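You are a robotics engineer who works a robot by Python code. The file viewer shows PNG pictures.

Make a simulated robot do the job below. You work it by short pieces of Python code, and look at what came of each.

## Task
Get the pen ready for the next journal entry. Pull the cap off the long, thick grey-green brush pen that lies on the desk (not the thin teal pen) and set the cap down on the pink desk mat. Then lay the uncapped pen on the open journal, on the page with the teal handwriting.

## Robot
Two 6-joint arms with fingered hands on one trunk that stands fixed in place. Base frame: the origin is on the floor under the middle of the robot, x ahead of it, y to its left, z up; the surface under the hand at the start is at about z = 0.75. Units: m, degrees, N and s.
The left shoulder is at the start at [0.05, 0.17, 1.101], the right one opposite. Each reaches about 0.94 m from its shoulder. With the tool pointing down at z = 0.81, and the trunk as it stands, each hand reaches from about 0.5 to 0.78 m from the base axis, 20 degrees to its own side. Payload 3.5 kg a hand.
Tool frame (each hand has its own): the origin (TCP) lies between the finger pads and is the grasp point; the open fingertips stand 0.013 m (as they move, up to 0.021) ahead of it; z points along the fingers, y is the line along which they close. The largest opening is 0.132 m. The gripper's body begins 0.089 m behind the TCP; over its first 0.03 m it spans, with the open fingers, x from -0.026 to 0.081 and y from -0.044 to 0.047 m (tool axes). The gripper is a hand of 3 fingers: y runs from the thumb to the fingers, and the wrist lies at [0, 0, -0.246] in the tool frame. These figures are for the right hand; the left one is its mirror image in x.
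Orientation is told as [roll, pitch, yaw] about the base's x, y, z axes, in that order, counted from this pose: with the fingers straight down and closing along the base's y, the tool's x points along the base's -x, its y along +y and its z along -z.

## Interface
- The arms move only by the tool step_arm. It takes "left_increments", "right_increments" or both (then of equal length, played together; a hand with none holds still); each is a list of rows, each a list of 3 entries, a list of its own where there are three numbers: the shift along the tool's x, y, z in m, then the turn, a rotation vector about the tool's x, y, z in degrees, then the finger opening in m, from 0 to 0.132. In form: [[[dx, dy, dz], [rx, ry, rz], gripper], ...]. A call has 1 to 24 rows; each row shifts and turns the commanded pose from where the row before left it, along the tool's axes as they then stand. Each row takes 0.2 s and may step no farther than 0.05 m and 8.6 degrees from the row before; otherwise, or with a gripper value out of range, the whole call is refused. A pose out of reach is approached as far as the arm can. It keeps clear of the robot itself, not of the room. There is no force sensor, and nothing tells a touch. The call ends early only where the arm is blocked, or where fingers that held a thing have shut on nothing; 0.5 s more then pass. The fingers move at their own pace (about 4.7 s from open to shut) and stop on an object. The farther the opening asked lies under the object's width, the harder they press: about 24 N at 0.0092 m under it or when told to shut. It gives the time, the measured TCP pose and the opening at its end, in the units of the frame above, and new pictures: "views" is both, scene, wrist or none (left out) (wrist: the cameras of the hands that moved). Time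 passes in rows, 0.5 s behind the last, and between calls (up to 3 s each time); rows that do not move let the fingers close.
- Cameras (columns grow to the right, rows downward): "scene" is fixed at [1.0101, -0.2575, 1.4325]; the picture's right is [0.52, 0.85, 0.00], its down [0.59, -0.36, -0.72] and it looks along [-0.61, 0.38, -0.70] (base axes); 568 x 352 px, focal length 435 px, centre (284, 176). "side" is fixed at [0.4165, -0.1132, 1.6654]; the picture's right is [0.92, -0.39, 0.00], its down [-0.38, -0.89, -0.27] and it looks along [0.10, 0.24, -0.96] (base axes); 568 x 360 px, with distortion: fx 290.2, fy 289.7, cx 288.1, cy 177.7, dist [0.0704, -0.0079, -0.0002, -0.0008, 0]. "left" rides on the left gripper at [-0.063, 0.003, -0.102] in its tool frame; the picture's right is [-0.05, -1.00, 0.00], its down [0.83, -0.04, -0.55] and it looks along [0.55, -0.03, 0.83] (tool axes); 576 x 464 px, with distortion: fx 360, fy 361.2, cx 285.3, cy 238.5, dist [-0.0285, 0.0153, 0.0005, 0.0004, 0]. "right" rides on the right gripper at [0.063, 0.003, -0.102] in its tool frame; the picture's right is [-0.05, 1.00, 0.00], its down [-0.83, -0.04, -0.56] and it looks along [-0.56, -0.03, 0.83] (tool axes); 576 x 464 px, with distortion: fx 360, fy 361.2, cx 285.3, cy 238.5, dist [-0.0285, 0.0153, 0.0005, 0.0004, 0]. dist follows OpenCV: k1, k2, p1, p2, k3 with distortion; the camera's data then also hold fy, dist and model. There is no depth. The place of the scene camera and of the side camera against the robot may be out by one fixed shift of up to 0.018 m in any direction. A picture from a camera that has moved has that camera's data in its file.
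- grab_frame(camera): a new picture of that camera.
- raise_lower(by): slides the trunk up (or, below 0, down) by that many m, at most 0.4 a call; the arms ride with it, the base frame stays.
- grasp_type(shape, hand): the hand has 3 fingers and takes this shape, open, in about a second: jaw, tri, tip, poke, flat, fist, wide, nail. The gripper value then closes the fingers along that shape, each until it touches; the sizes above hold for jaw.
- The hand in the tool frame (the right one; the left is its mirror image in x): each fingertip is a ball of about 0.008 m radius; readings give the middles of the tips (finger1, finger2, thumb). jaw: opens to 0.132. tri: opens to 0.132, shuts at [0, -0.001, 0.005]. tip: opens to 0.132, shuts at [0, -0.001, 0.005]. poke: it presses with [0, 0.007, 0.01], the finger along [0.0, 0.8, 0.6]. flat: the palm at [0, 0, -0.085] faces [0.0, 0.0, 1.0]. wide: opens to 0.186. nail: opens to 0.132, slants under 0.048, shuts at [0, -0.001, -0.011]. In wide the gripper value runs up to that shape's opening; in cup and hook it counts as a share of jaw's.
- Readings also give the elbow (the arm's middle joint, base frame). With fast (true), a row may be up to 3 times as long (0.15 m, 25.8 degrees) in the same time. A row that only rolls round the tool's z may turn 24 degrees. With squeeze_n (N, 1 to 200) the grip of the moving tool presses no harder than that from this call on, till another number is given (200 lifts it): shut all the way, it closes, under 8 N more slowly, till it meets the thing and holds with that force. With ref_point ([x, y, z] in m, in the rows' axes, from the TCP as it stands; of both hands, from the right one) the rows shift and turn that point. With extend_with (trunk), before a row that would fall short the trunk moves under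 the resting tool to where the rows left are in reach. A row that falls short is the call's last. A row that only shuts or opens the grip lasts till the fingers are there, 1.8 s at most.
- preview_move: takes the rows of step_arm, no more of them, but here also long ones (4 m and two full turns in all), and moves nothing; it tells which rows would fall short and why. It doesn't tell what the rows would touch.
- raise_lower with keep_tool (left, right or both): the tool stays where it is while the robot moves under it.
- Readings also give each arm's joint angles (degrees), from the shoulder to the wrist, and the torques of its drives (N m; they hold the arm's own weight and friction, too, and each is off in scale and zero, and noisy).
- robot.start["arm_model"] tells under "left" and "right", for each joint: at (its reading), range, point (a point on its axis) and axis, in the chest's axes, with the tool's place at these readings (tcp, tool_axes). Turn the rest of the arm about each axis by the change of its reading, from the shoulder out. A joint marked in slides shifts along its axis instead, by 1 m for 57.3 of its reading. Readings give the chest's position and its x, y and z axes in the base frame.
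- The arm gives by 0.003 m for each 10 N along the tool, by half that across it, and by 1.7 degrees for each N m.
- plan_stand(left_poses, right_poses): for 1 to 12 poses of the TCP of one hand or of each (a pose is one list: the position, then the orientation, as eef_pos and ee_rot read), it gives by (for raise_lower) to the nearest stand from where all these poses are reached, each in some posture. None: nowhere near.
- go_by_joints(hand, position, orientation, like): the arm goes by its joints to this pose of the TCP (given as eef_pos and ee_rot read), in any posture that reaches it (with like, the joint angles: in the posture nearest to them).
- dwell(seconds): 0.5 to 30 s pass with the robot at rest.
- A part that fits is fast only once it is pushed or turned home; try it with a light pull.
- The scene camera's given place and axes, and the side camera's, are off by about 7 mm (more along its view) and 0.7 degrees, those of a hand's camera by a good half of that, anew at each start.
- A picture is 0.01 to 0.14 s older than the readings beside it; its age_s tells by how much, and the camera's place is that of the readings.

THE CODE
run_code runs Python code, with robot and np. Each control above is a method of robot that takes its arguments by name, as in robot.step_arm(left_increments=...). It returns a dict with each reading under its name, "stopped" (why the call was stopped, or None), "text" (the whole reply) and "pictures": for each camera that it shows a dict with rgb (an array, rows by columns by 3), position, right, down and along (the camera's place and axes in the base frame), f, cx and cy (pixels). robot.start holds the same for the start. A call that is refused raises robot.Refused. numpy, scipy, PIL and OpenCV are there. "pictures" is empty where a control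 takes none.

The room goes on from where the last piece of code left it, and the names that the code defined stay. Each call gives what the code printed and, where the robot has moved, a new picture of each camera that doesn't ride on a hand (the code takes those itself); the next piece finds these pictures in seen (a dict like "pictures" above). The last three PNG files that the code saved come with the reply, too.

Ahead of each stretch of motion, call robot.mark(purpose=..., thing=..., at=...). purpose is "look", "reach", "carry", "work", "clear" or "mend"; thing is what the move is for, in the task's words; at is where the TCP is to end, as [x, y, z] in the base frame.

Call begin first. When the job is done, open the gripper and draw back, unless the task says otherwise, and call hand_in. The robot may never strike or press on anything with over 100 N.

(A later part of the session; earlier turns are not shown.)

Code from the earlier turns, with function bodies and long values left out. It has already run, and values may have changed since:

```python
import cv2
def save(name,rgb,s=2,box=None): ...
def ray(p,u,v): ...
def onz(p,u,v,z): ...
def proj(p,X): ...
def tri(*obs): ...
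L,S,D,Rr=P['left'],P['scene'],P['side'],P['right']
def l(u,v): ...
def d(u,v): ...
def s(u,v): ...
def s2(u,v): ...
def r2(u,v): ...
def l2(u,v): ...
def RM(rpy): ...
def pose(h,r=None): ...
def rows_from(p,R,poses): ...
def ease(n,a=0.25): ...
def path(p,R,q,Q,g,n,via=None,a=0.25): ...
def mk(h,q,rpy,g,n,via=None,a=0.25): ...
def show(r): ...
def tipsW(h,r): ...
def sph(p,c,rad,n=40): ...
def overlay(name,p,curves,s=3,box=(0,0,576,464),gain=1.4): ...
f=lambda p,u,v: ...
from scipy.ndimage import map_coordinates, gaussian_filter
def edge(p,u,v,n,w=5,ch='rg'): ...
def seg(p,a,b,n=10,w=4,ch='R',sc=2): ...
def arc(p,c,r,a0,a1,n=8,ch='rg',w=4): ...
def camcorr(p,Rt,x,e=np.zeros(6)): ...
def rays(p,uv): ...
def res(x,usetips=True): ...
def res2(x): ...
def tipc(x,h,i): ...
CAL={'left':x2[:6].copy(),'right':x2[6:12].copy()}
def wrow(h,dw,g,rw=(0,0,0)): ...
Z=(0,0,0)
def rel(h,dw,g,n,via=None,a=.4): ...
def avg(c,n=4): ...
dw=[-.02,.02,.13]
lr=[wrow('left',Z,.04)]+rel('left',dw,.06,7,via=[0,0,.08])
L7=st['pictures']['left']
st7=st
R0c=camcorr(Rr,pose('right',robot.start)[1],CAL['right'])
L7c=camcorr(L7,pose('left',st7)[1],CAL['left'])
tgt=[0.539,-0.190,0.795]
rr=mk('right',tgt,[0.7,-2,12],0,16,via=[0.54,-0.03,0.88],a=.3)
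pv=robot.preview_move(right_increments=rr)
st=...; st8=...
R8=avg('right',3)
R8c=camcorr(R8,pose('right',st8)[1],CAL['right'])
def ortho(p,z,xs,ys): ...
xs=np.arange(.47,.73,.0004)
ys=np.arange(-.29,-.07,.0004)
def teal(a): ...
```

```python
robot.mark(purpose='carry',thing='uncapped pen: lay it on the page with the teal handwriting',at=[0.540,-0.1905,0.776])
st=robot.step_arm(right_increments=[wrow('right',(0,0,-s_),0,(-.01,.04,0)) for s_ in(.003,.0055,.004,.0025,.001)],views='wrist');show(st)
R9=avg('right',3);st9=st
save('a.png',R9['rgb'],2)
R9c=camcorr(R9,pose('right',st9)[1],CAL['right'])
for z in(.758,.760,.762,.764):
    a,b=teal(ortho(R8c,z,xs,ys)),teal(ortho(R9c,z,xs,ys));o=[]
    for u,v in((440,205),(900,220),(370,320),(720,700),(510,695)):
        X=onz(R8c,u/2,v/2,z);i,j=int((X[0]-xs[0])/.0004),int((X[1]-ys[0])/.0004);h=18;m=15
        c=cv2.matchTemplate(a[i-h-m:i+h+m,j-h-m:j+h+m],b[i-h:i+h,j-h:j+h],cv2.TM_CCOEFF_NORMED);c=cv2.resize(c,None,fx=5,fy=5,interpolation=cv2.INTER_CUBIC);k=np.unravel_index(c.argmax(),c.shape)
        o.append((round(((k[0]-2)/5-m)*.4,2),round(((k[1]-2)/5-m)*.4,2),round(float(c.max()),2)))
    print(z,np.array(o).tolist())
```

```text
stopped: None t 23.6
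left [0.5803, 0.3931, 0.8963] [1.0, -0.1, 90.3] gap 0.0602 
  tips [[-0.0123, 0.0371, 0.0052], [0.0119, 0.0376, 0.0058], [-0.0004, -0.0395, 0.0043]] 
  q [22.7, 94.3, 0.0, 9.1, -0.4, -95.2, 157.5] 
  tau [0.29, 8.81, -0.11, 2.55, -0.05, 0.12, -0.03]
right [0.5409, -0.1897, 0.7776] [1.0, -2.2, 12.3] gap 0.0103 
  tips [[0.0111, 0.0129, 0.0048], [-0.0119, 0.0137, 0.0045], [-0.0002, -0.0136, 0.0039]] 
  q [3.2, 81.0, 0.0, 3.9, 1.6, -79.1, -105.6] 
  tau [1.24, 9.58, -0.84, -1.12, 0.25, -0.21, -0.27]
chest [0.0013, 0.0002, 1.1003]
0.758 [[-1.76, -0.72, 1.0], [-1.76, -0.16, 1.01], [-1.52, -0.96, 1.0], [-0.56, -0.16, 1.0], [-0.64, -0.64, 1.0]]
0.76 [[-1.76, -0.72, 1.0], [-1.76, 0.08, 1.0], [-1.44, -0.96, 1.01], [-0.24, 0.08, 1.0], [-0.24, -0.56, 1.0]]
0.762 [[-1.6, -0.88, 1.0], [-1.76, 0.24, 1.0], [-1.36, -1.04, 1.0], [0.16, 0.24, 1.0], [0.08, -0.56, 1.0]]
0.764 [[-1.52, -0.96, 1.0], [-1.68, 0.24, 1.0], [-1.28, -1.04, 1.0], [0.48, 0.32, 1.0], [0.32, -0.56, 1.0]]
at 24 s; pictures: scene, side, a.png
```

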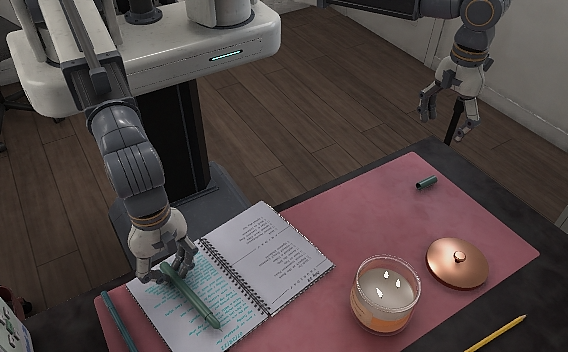

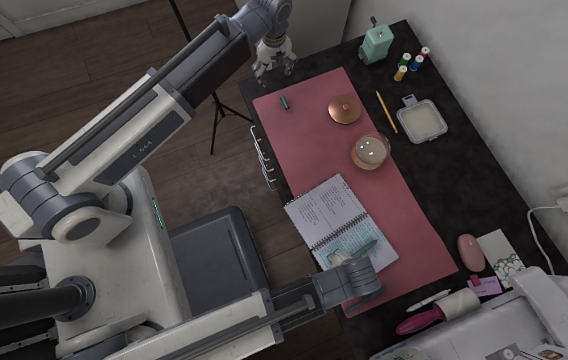

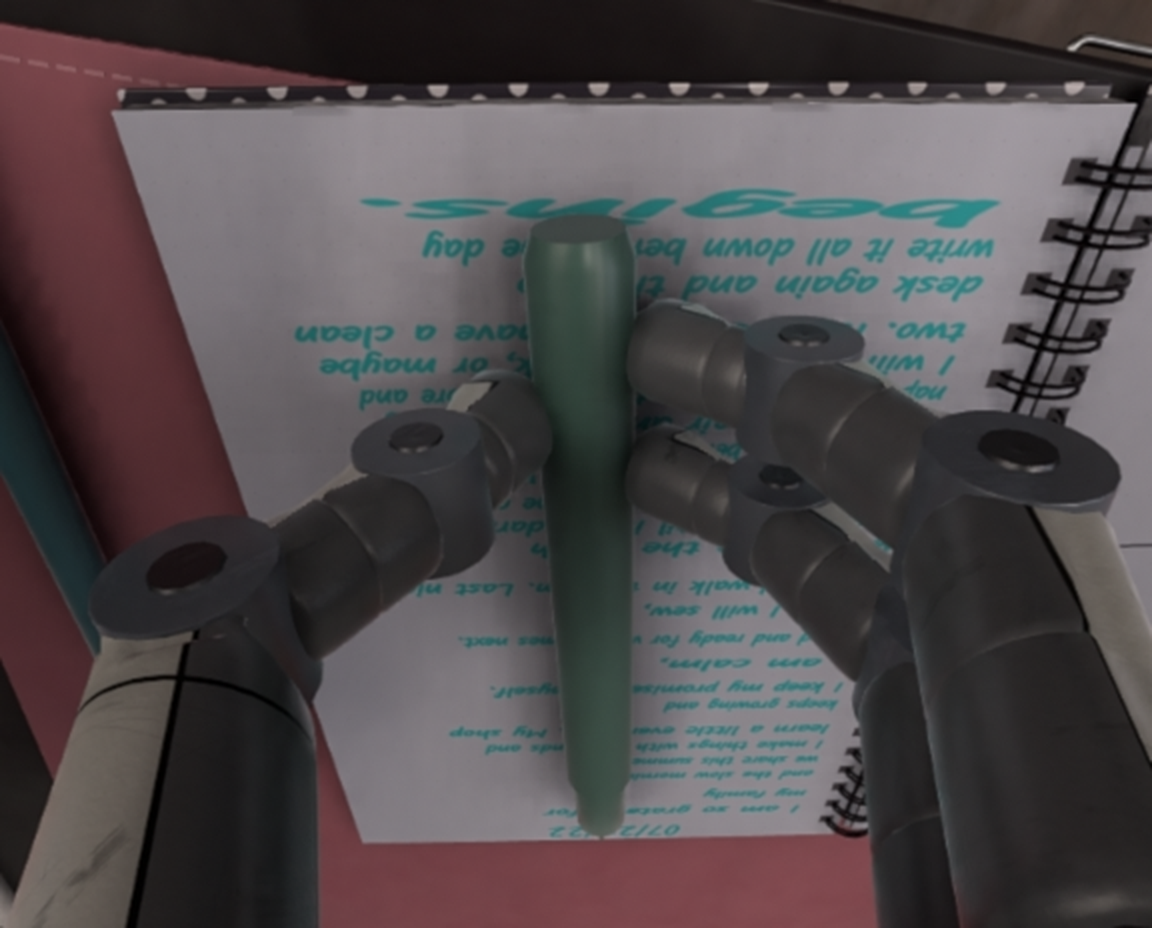

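```python
robot.mark(purpose='clear',thing='uncapped pen on the teal page: let go',at=[0.5405,-0.190,0.776])
st=robot.step_arm(right_increments=[wrow('right',(0,0,-.0008),0),wrow('right',Z,.034)],views='wrist');show(st)
Ra=st['pictures']['right'];save('a.png',Ra['rgb'],2)
```

```text
stopped: None t 25.0
left [0.5803, 0.3931, 0.8963] [1.0, -0.1, 90.3] gap 0.0602 
  tips [[-0.0123, 0.0371, 0.0052], [0.0119, 0.0376, 0.0058], [-0.0004, -0.0395, 0.0043]] 
  q [22.7, 94.3, 0.0, 9.1, -0.4, -95.2, 157.5] 
  tau [0.46, 8.98, -0.15, 2.44, -0.04, 0.17, -0.06]
right [0.5408, -0.1924, 0.7761] [1.0, -2.2, 12.3] gap 0.0314 
  tips [[0.0112, 0.0249, 0.0052], [-0.0125, 0.0245, 0.0055], [0.0001, -0.0257, 0.0049]] 
  q [3.2, 80.9, 0.0, 4.0, 1.6, -79.0, -105.7] 
  tau [0.9, 9.84, -1.05, -1.07, 0.17, -0.24, -0.2]
chest [0.0013, 0.0002, 1.1003]
at 25 s; pictures: scene, side, a.png
```

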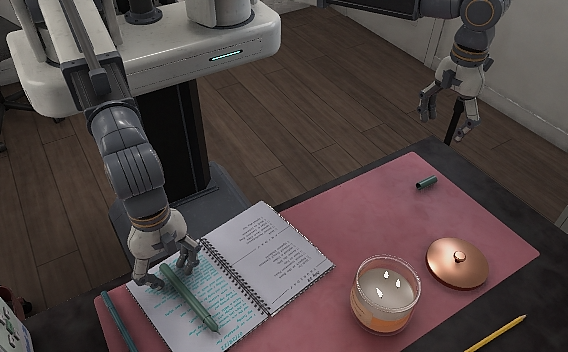

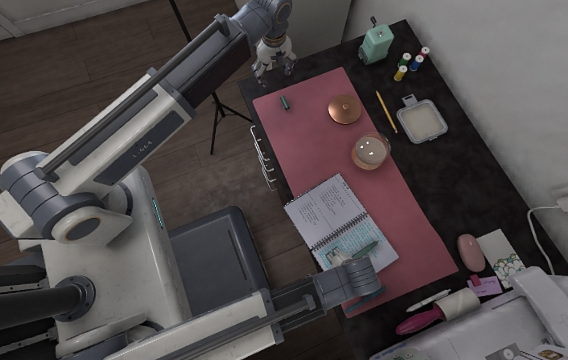

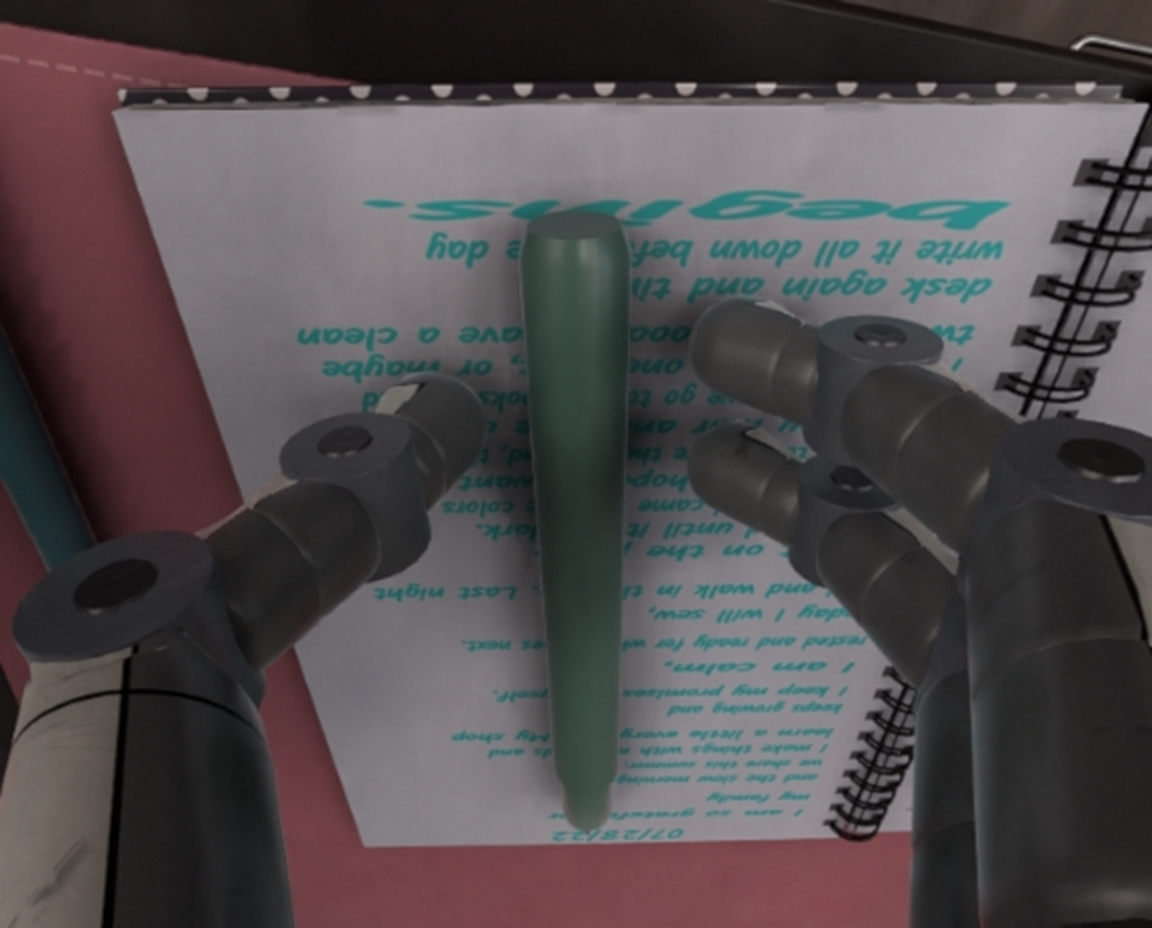

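```python
Rb=avg('right',1);save('a.png',np.hstack([Ra['rgb'],Rb['rgb']]),1.3)
```

```text
at 25 s; pictures: a.png
```

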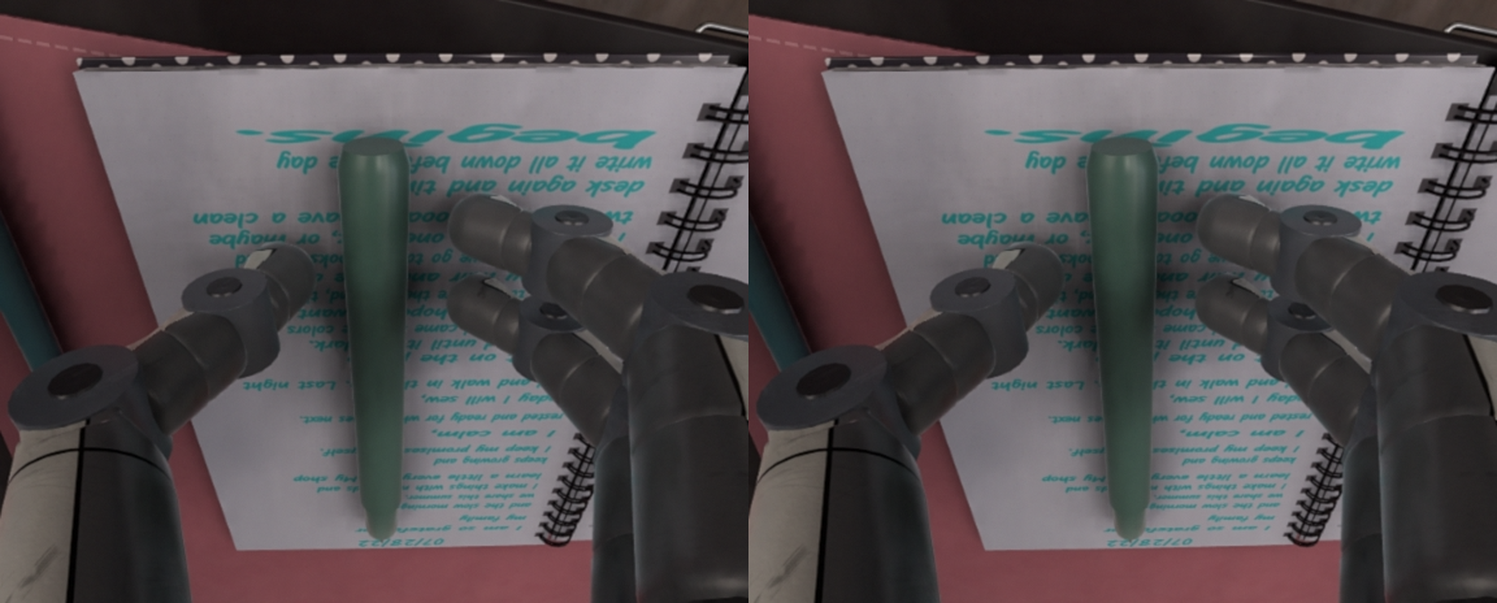

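```python
dw=[-.025,0,.14]
robot.mark(purpose='clear',thing='uncapped pen on the teal page',at=(pose('right')[0]+dw).tolist())
st=robot.step_arm(right_increments=rel('right',dw,.07,7,via=[0,0,.09]),views='wrist');show(st)
save('a.png',np.hstack([st['pictures']['right']['rgb'],avg('left',1)['rgb']]),1.3)
save('b.png',np.vstack([np.hstack([S['rgb'],avg('scene',1)['rgb']]),np.hstack([D['rgb'],avg('side',1)['rgb']])]),1.4)
```

```text
stopped: None t 27.0
left [0.5803, 0.3931, 0.8963] [1.0, -0.1, 90.3] gap 0.0602 
  tips [[-0.0123, 0.0371, 0.0052], [0.0119, 0.0376, 0.0058], [-0.0004, -0.0395, 0.0043]] 
  q [22.7, 94.3, 0.0, 9.1, -0.4, -95.2, 157.5] 
  tau [0.88, 9.12, 0.07, 2.86, -0.02, 0.09, 0.02]
right [0.5155, -0.1894, 0.9163] [1.0, -2.2, 12.3] gap 0.0695 
  tips [[0.0116, 0.0428, 0.0047], [-0.0126, 0.0425, 0.0051], [-0.0001, -0.0439, 0.0039]] 
  q [3.1, 97.8, 0.0, 2.4, 1.6, -95.9, -105.1] 
  tau [1.18, 9.56, -0.9, 3.8, 0.19, -0.26, -0.27]
chest [0.0013, 0.0002, 1.1003]
at 27 s; pictures: scene, side, a.png, b.png
```

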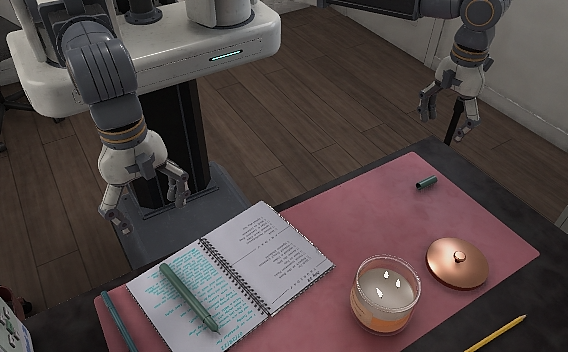

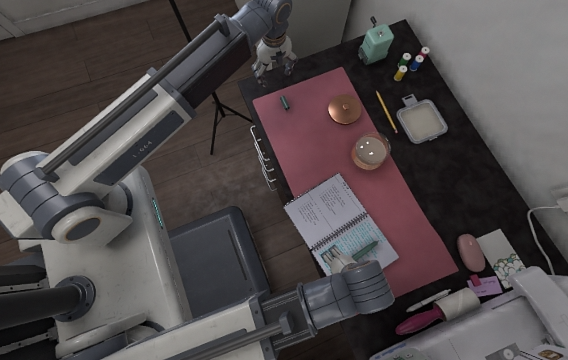

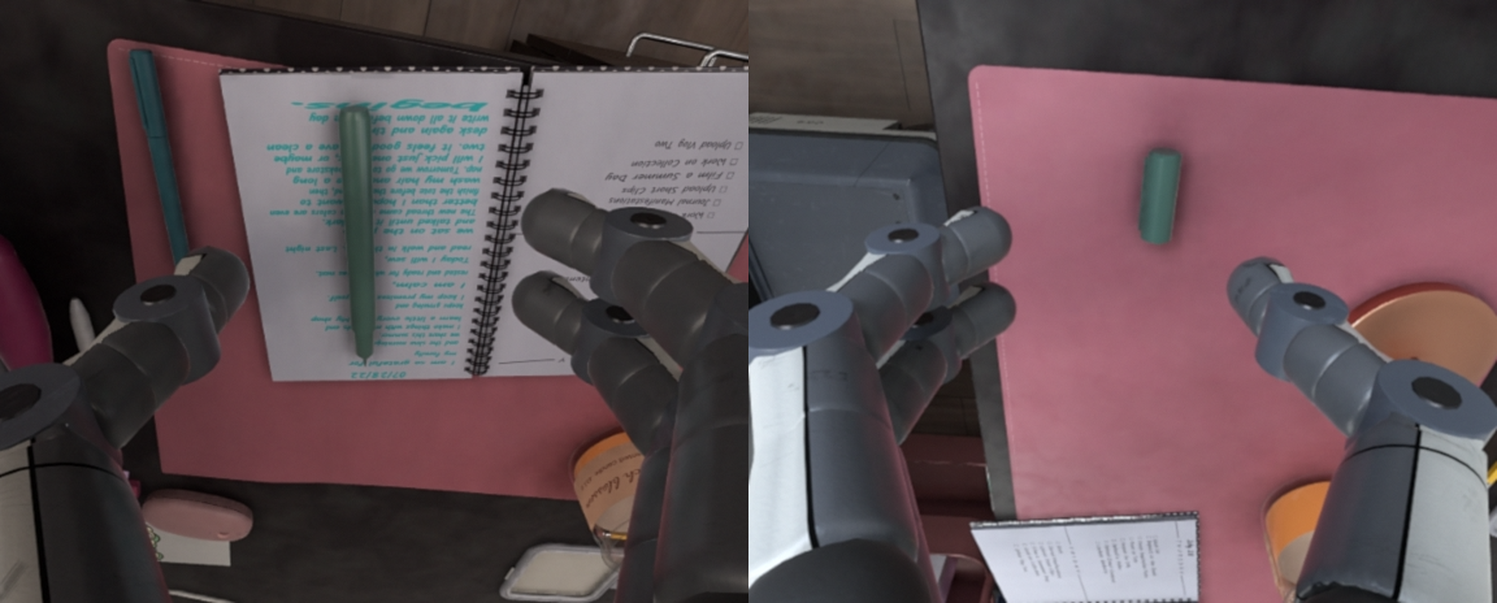

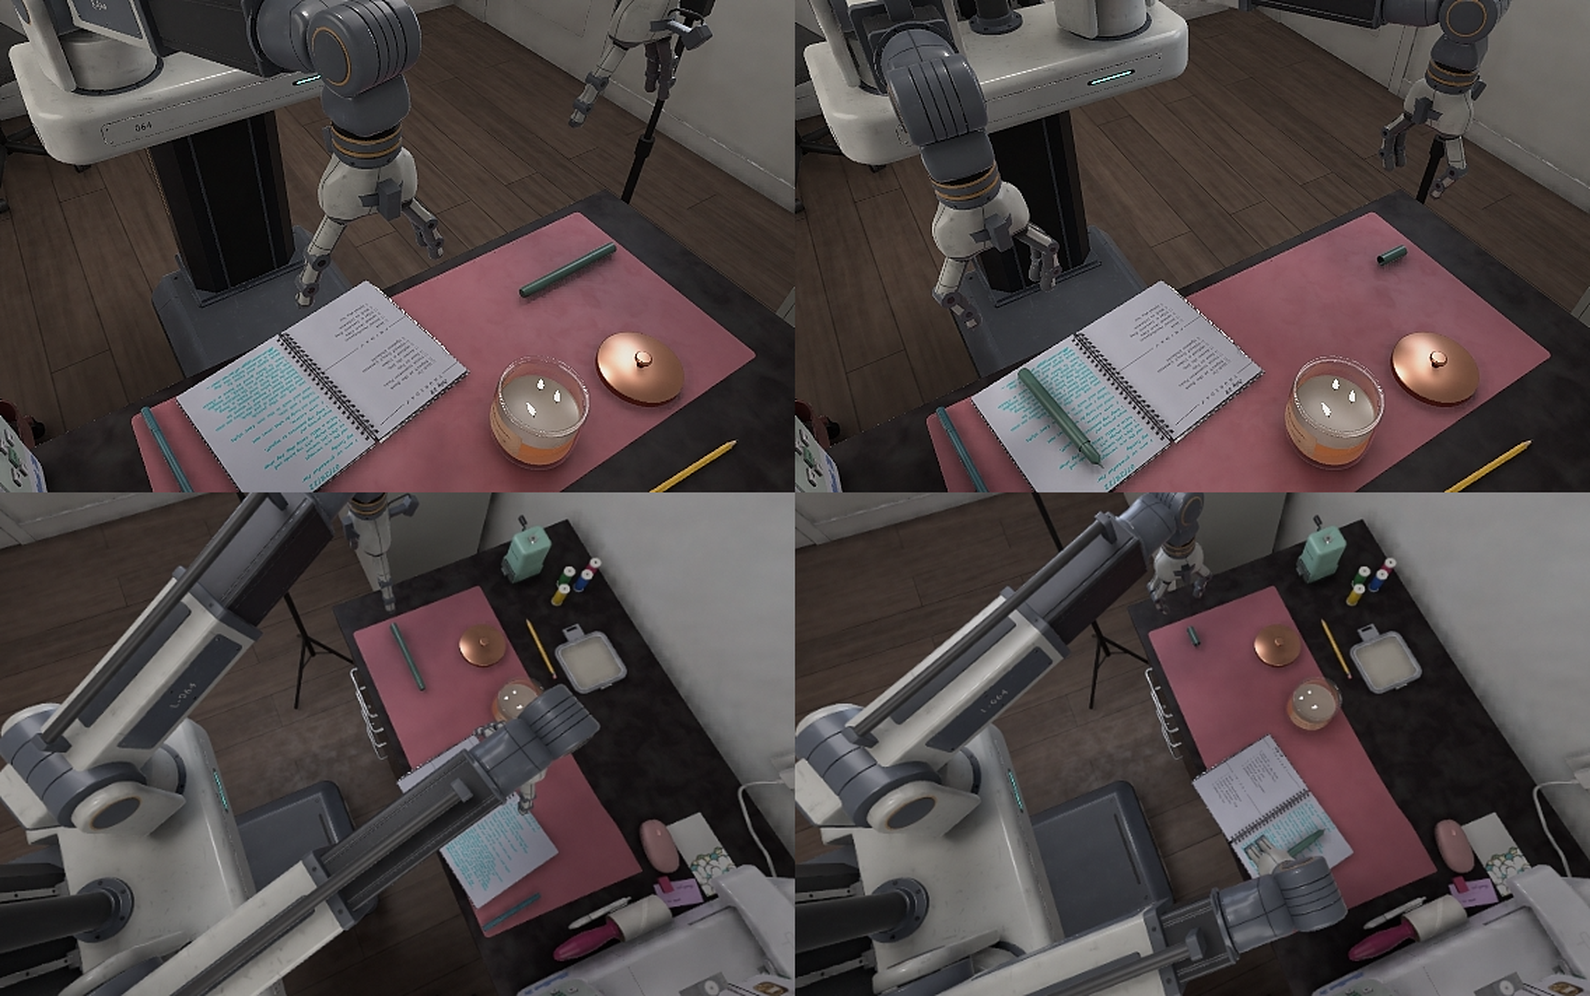

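Request:
hand_in()

```text
Handed in.
```

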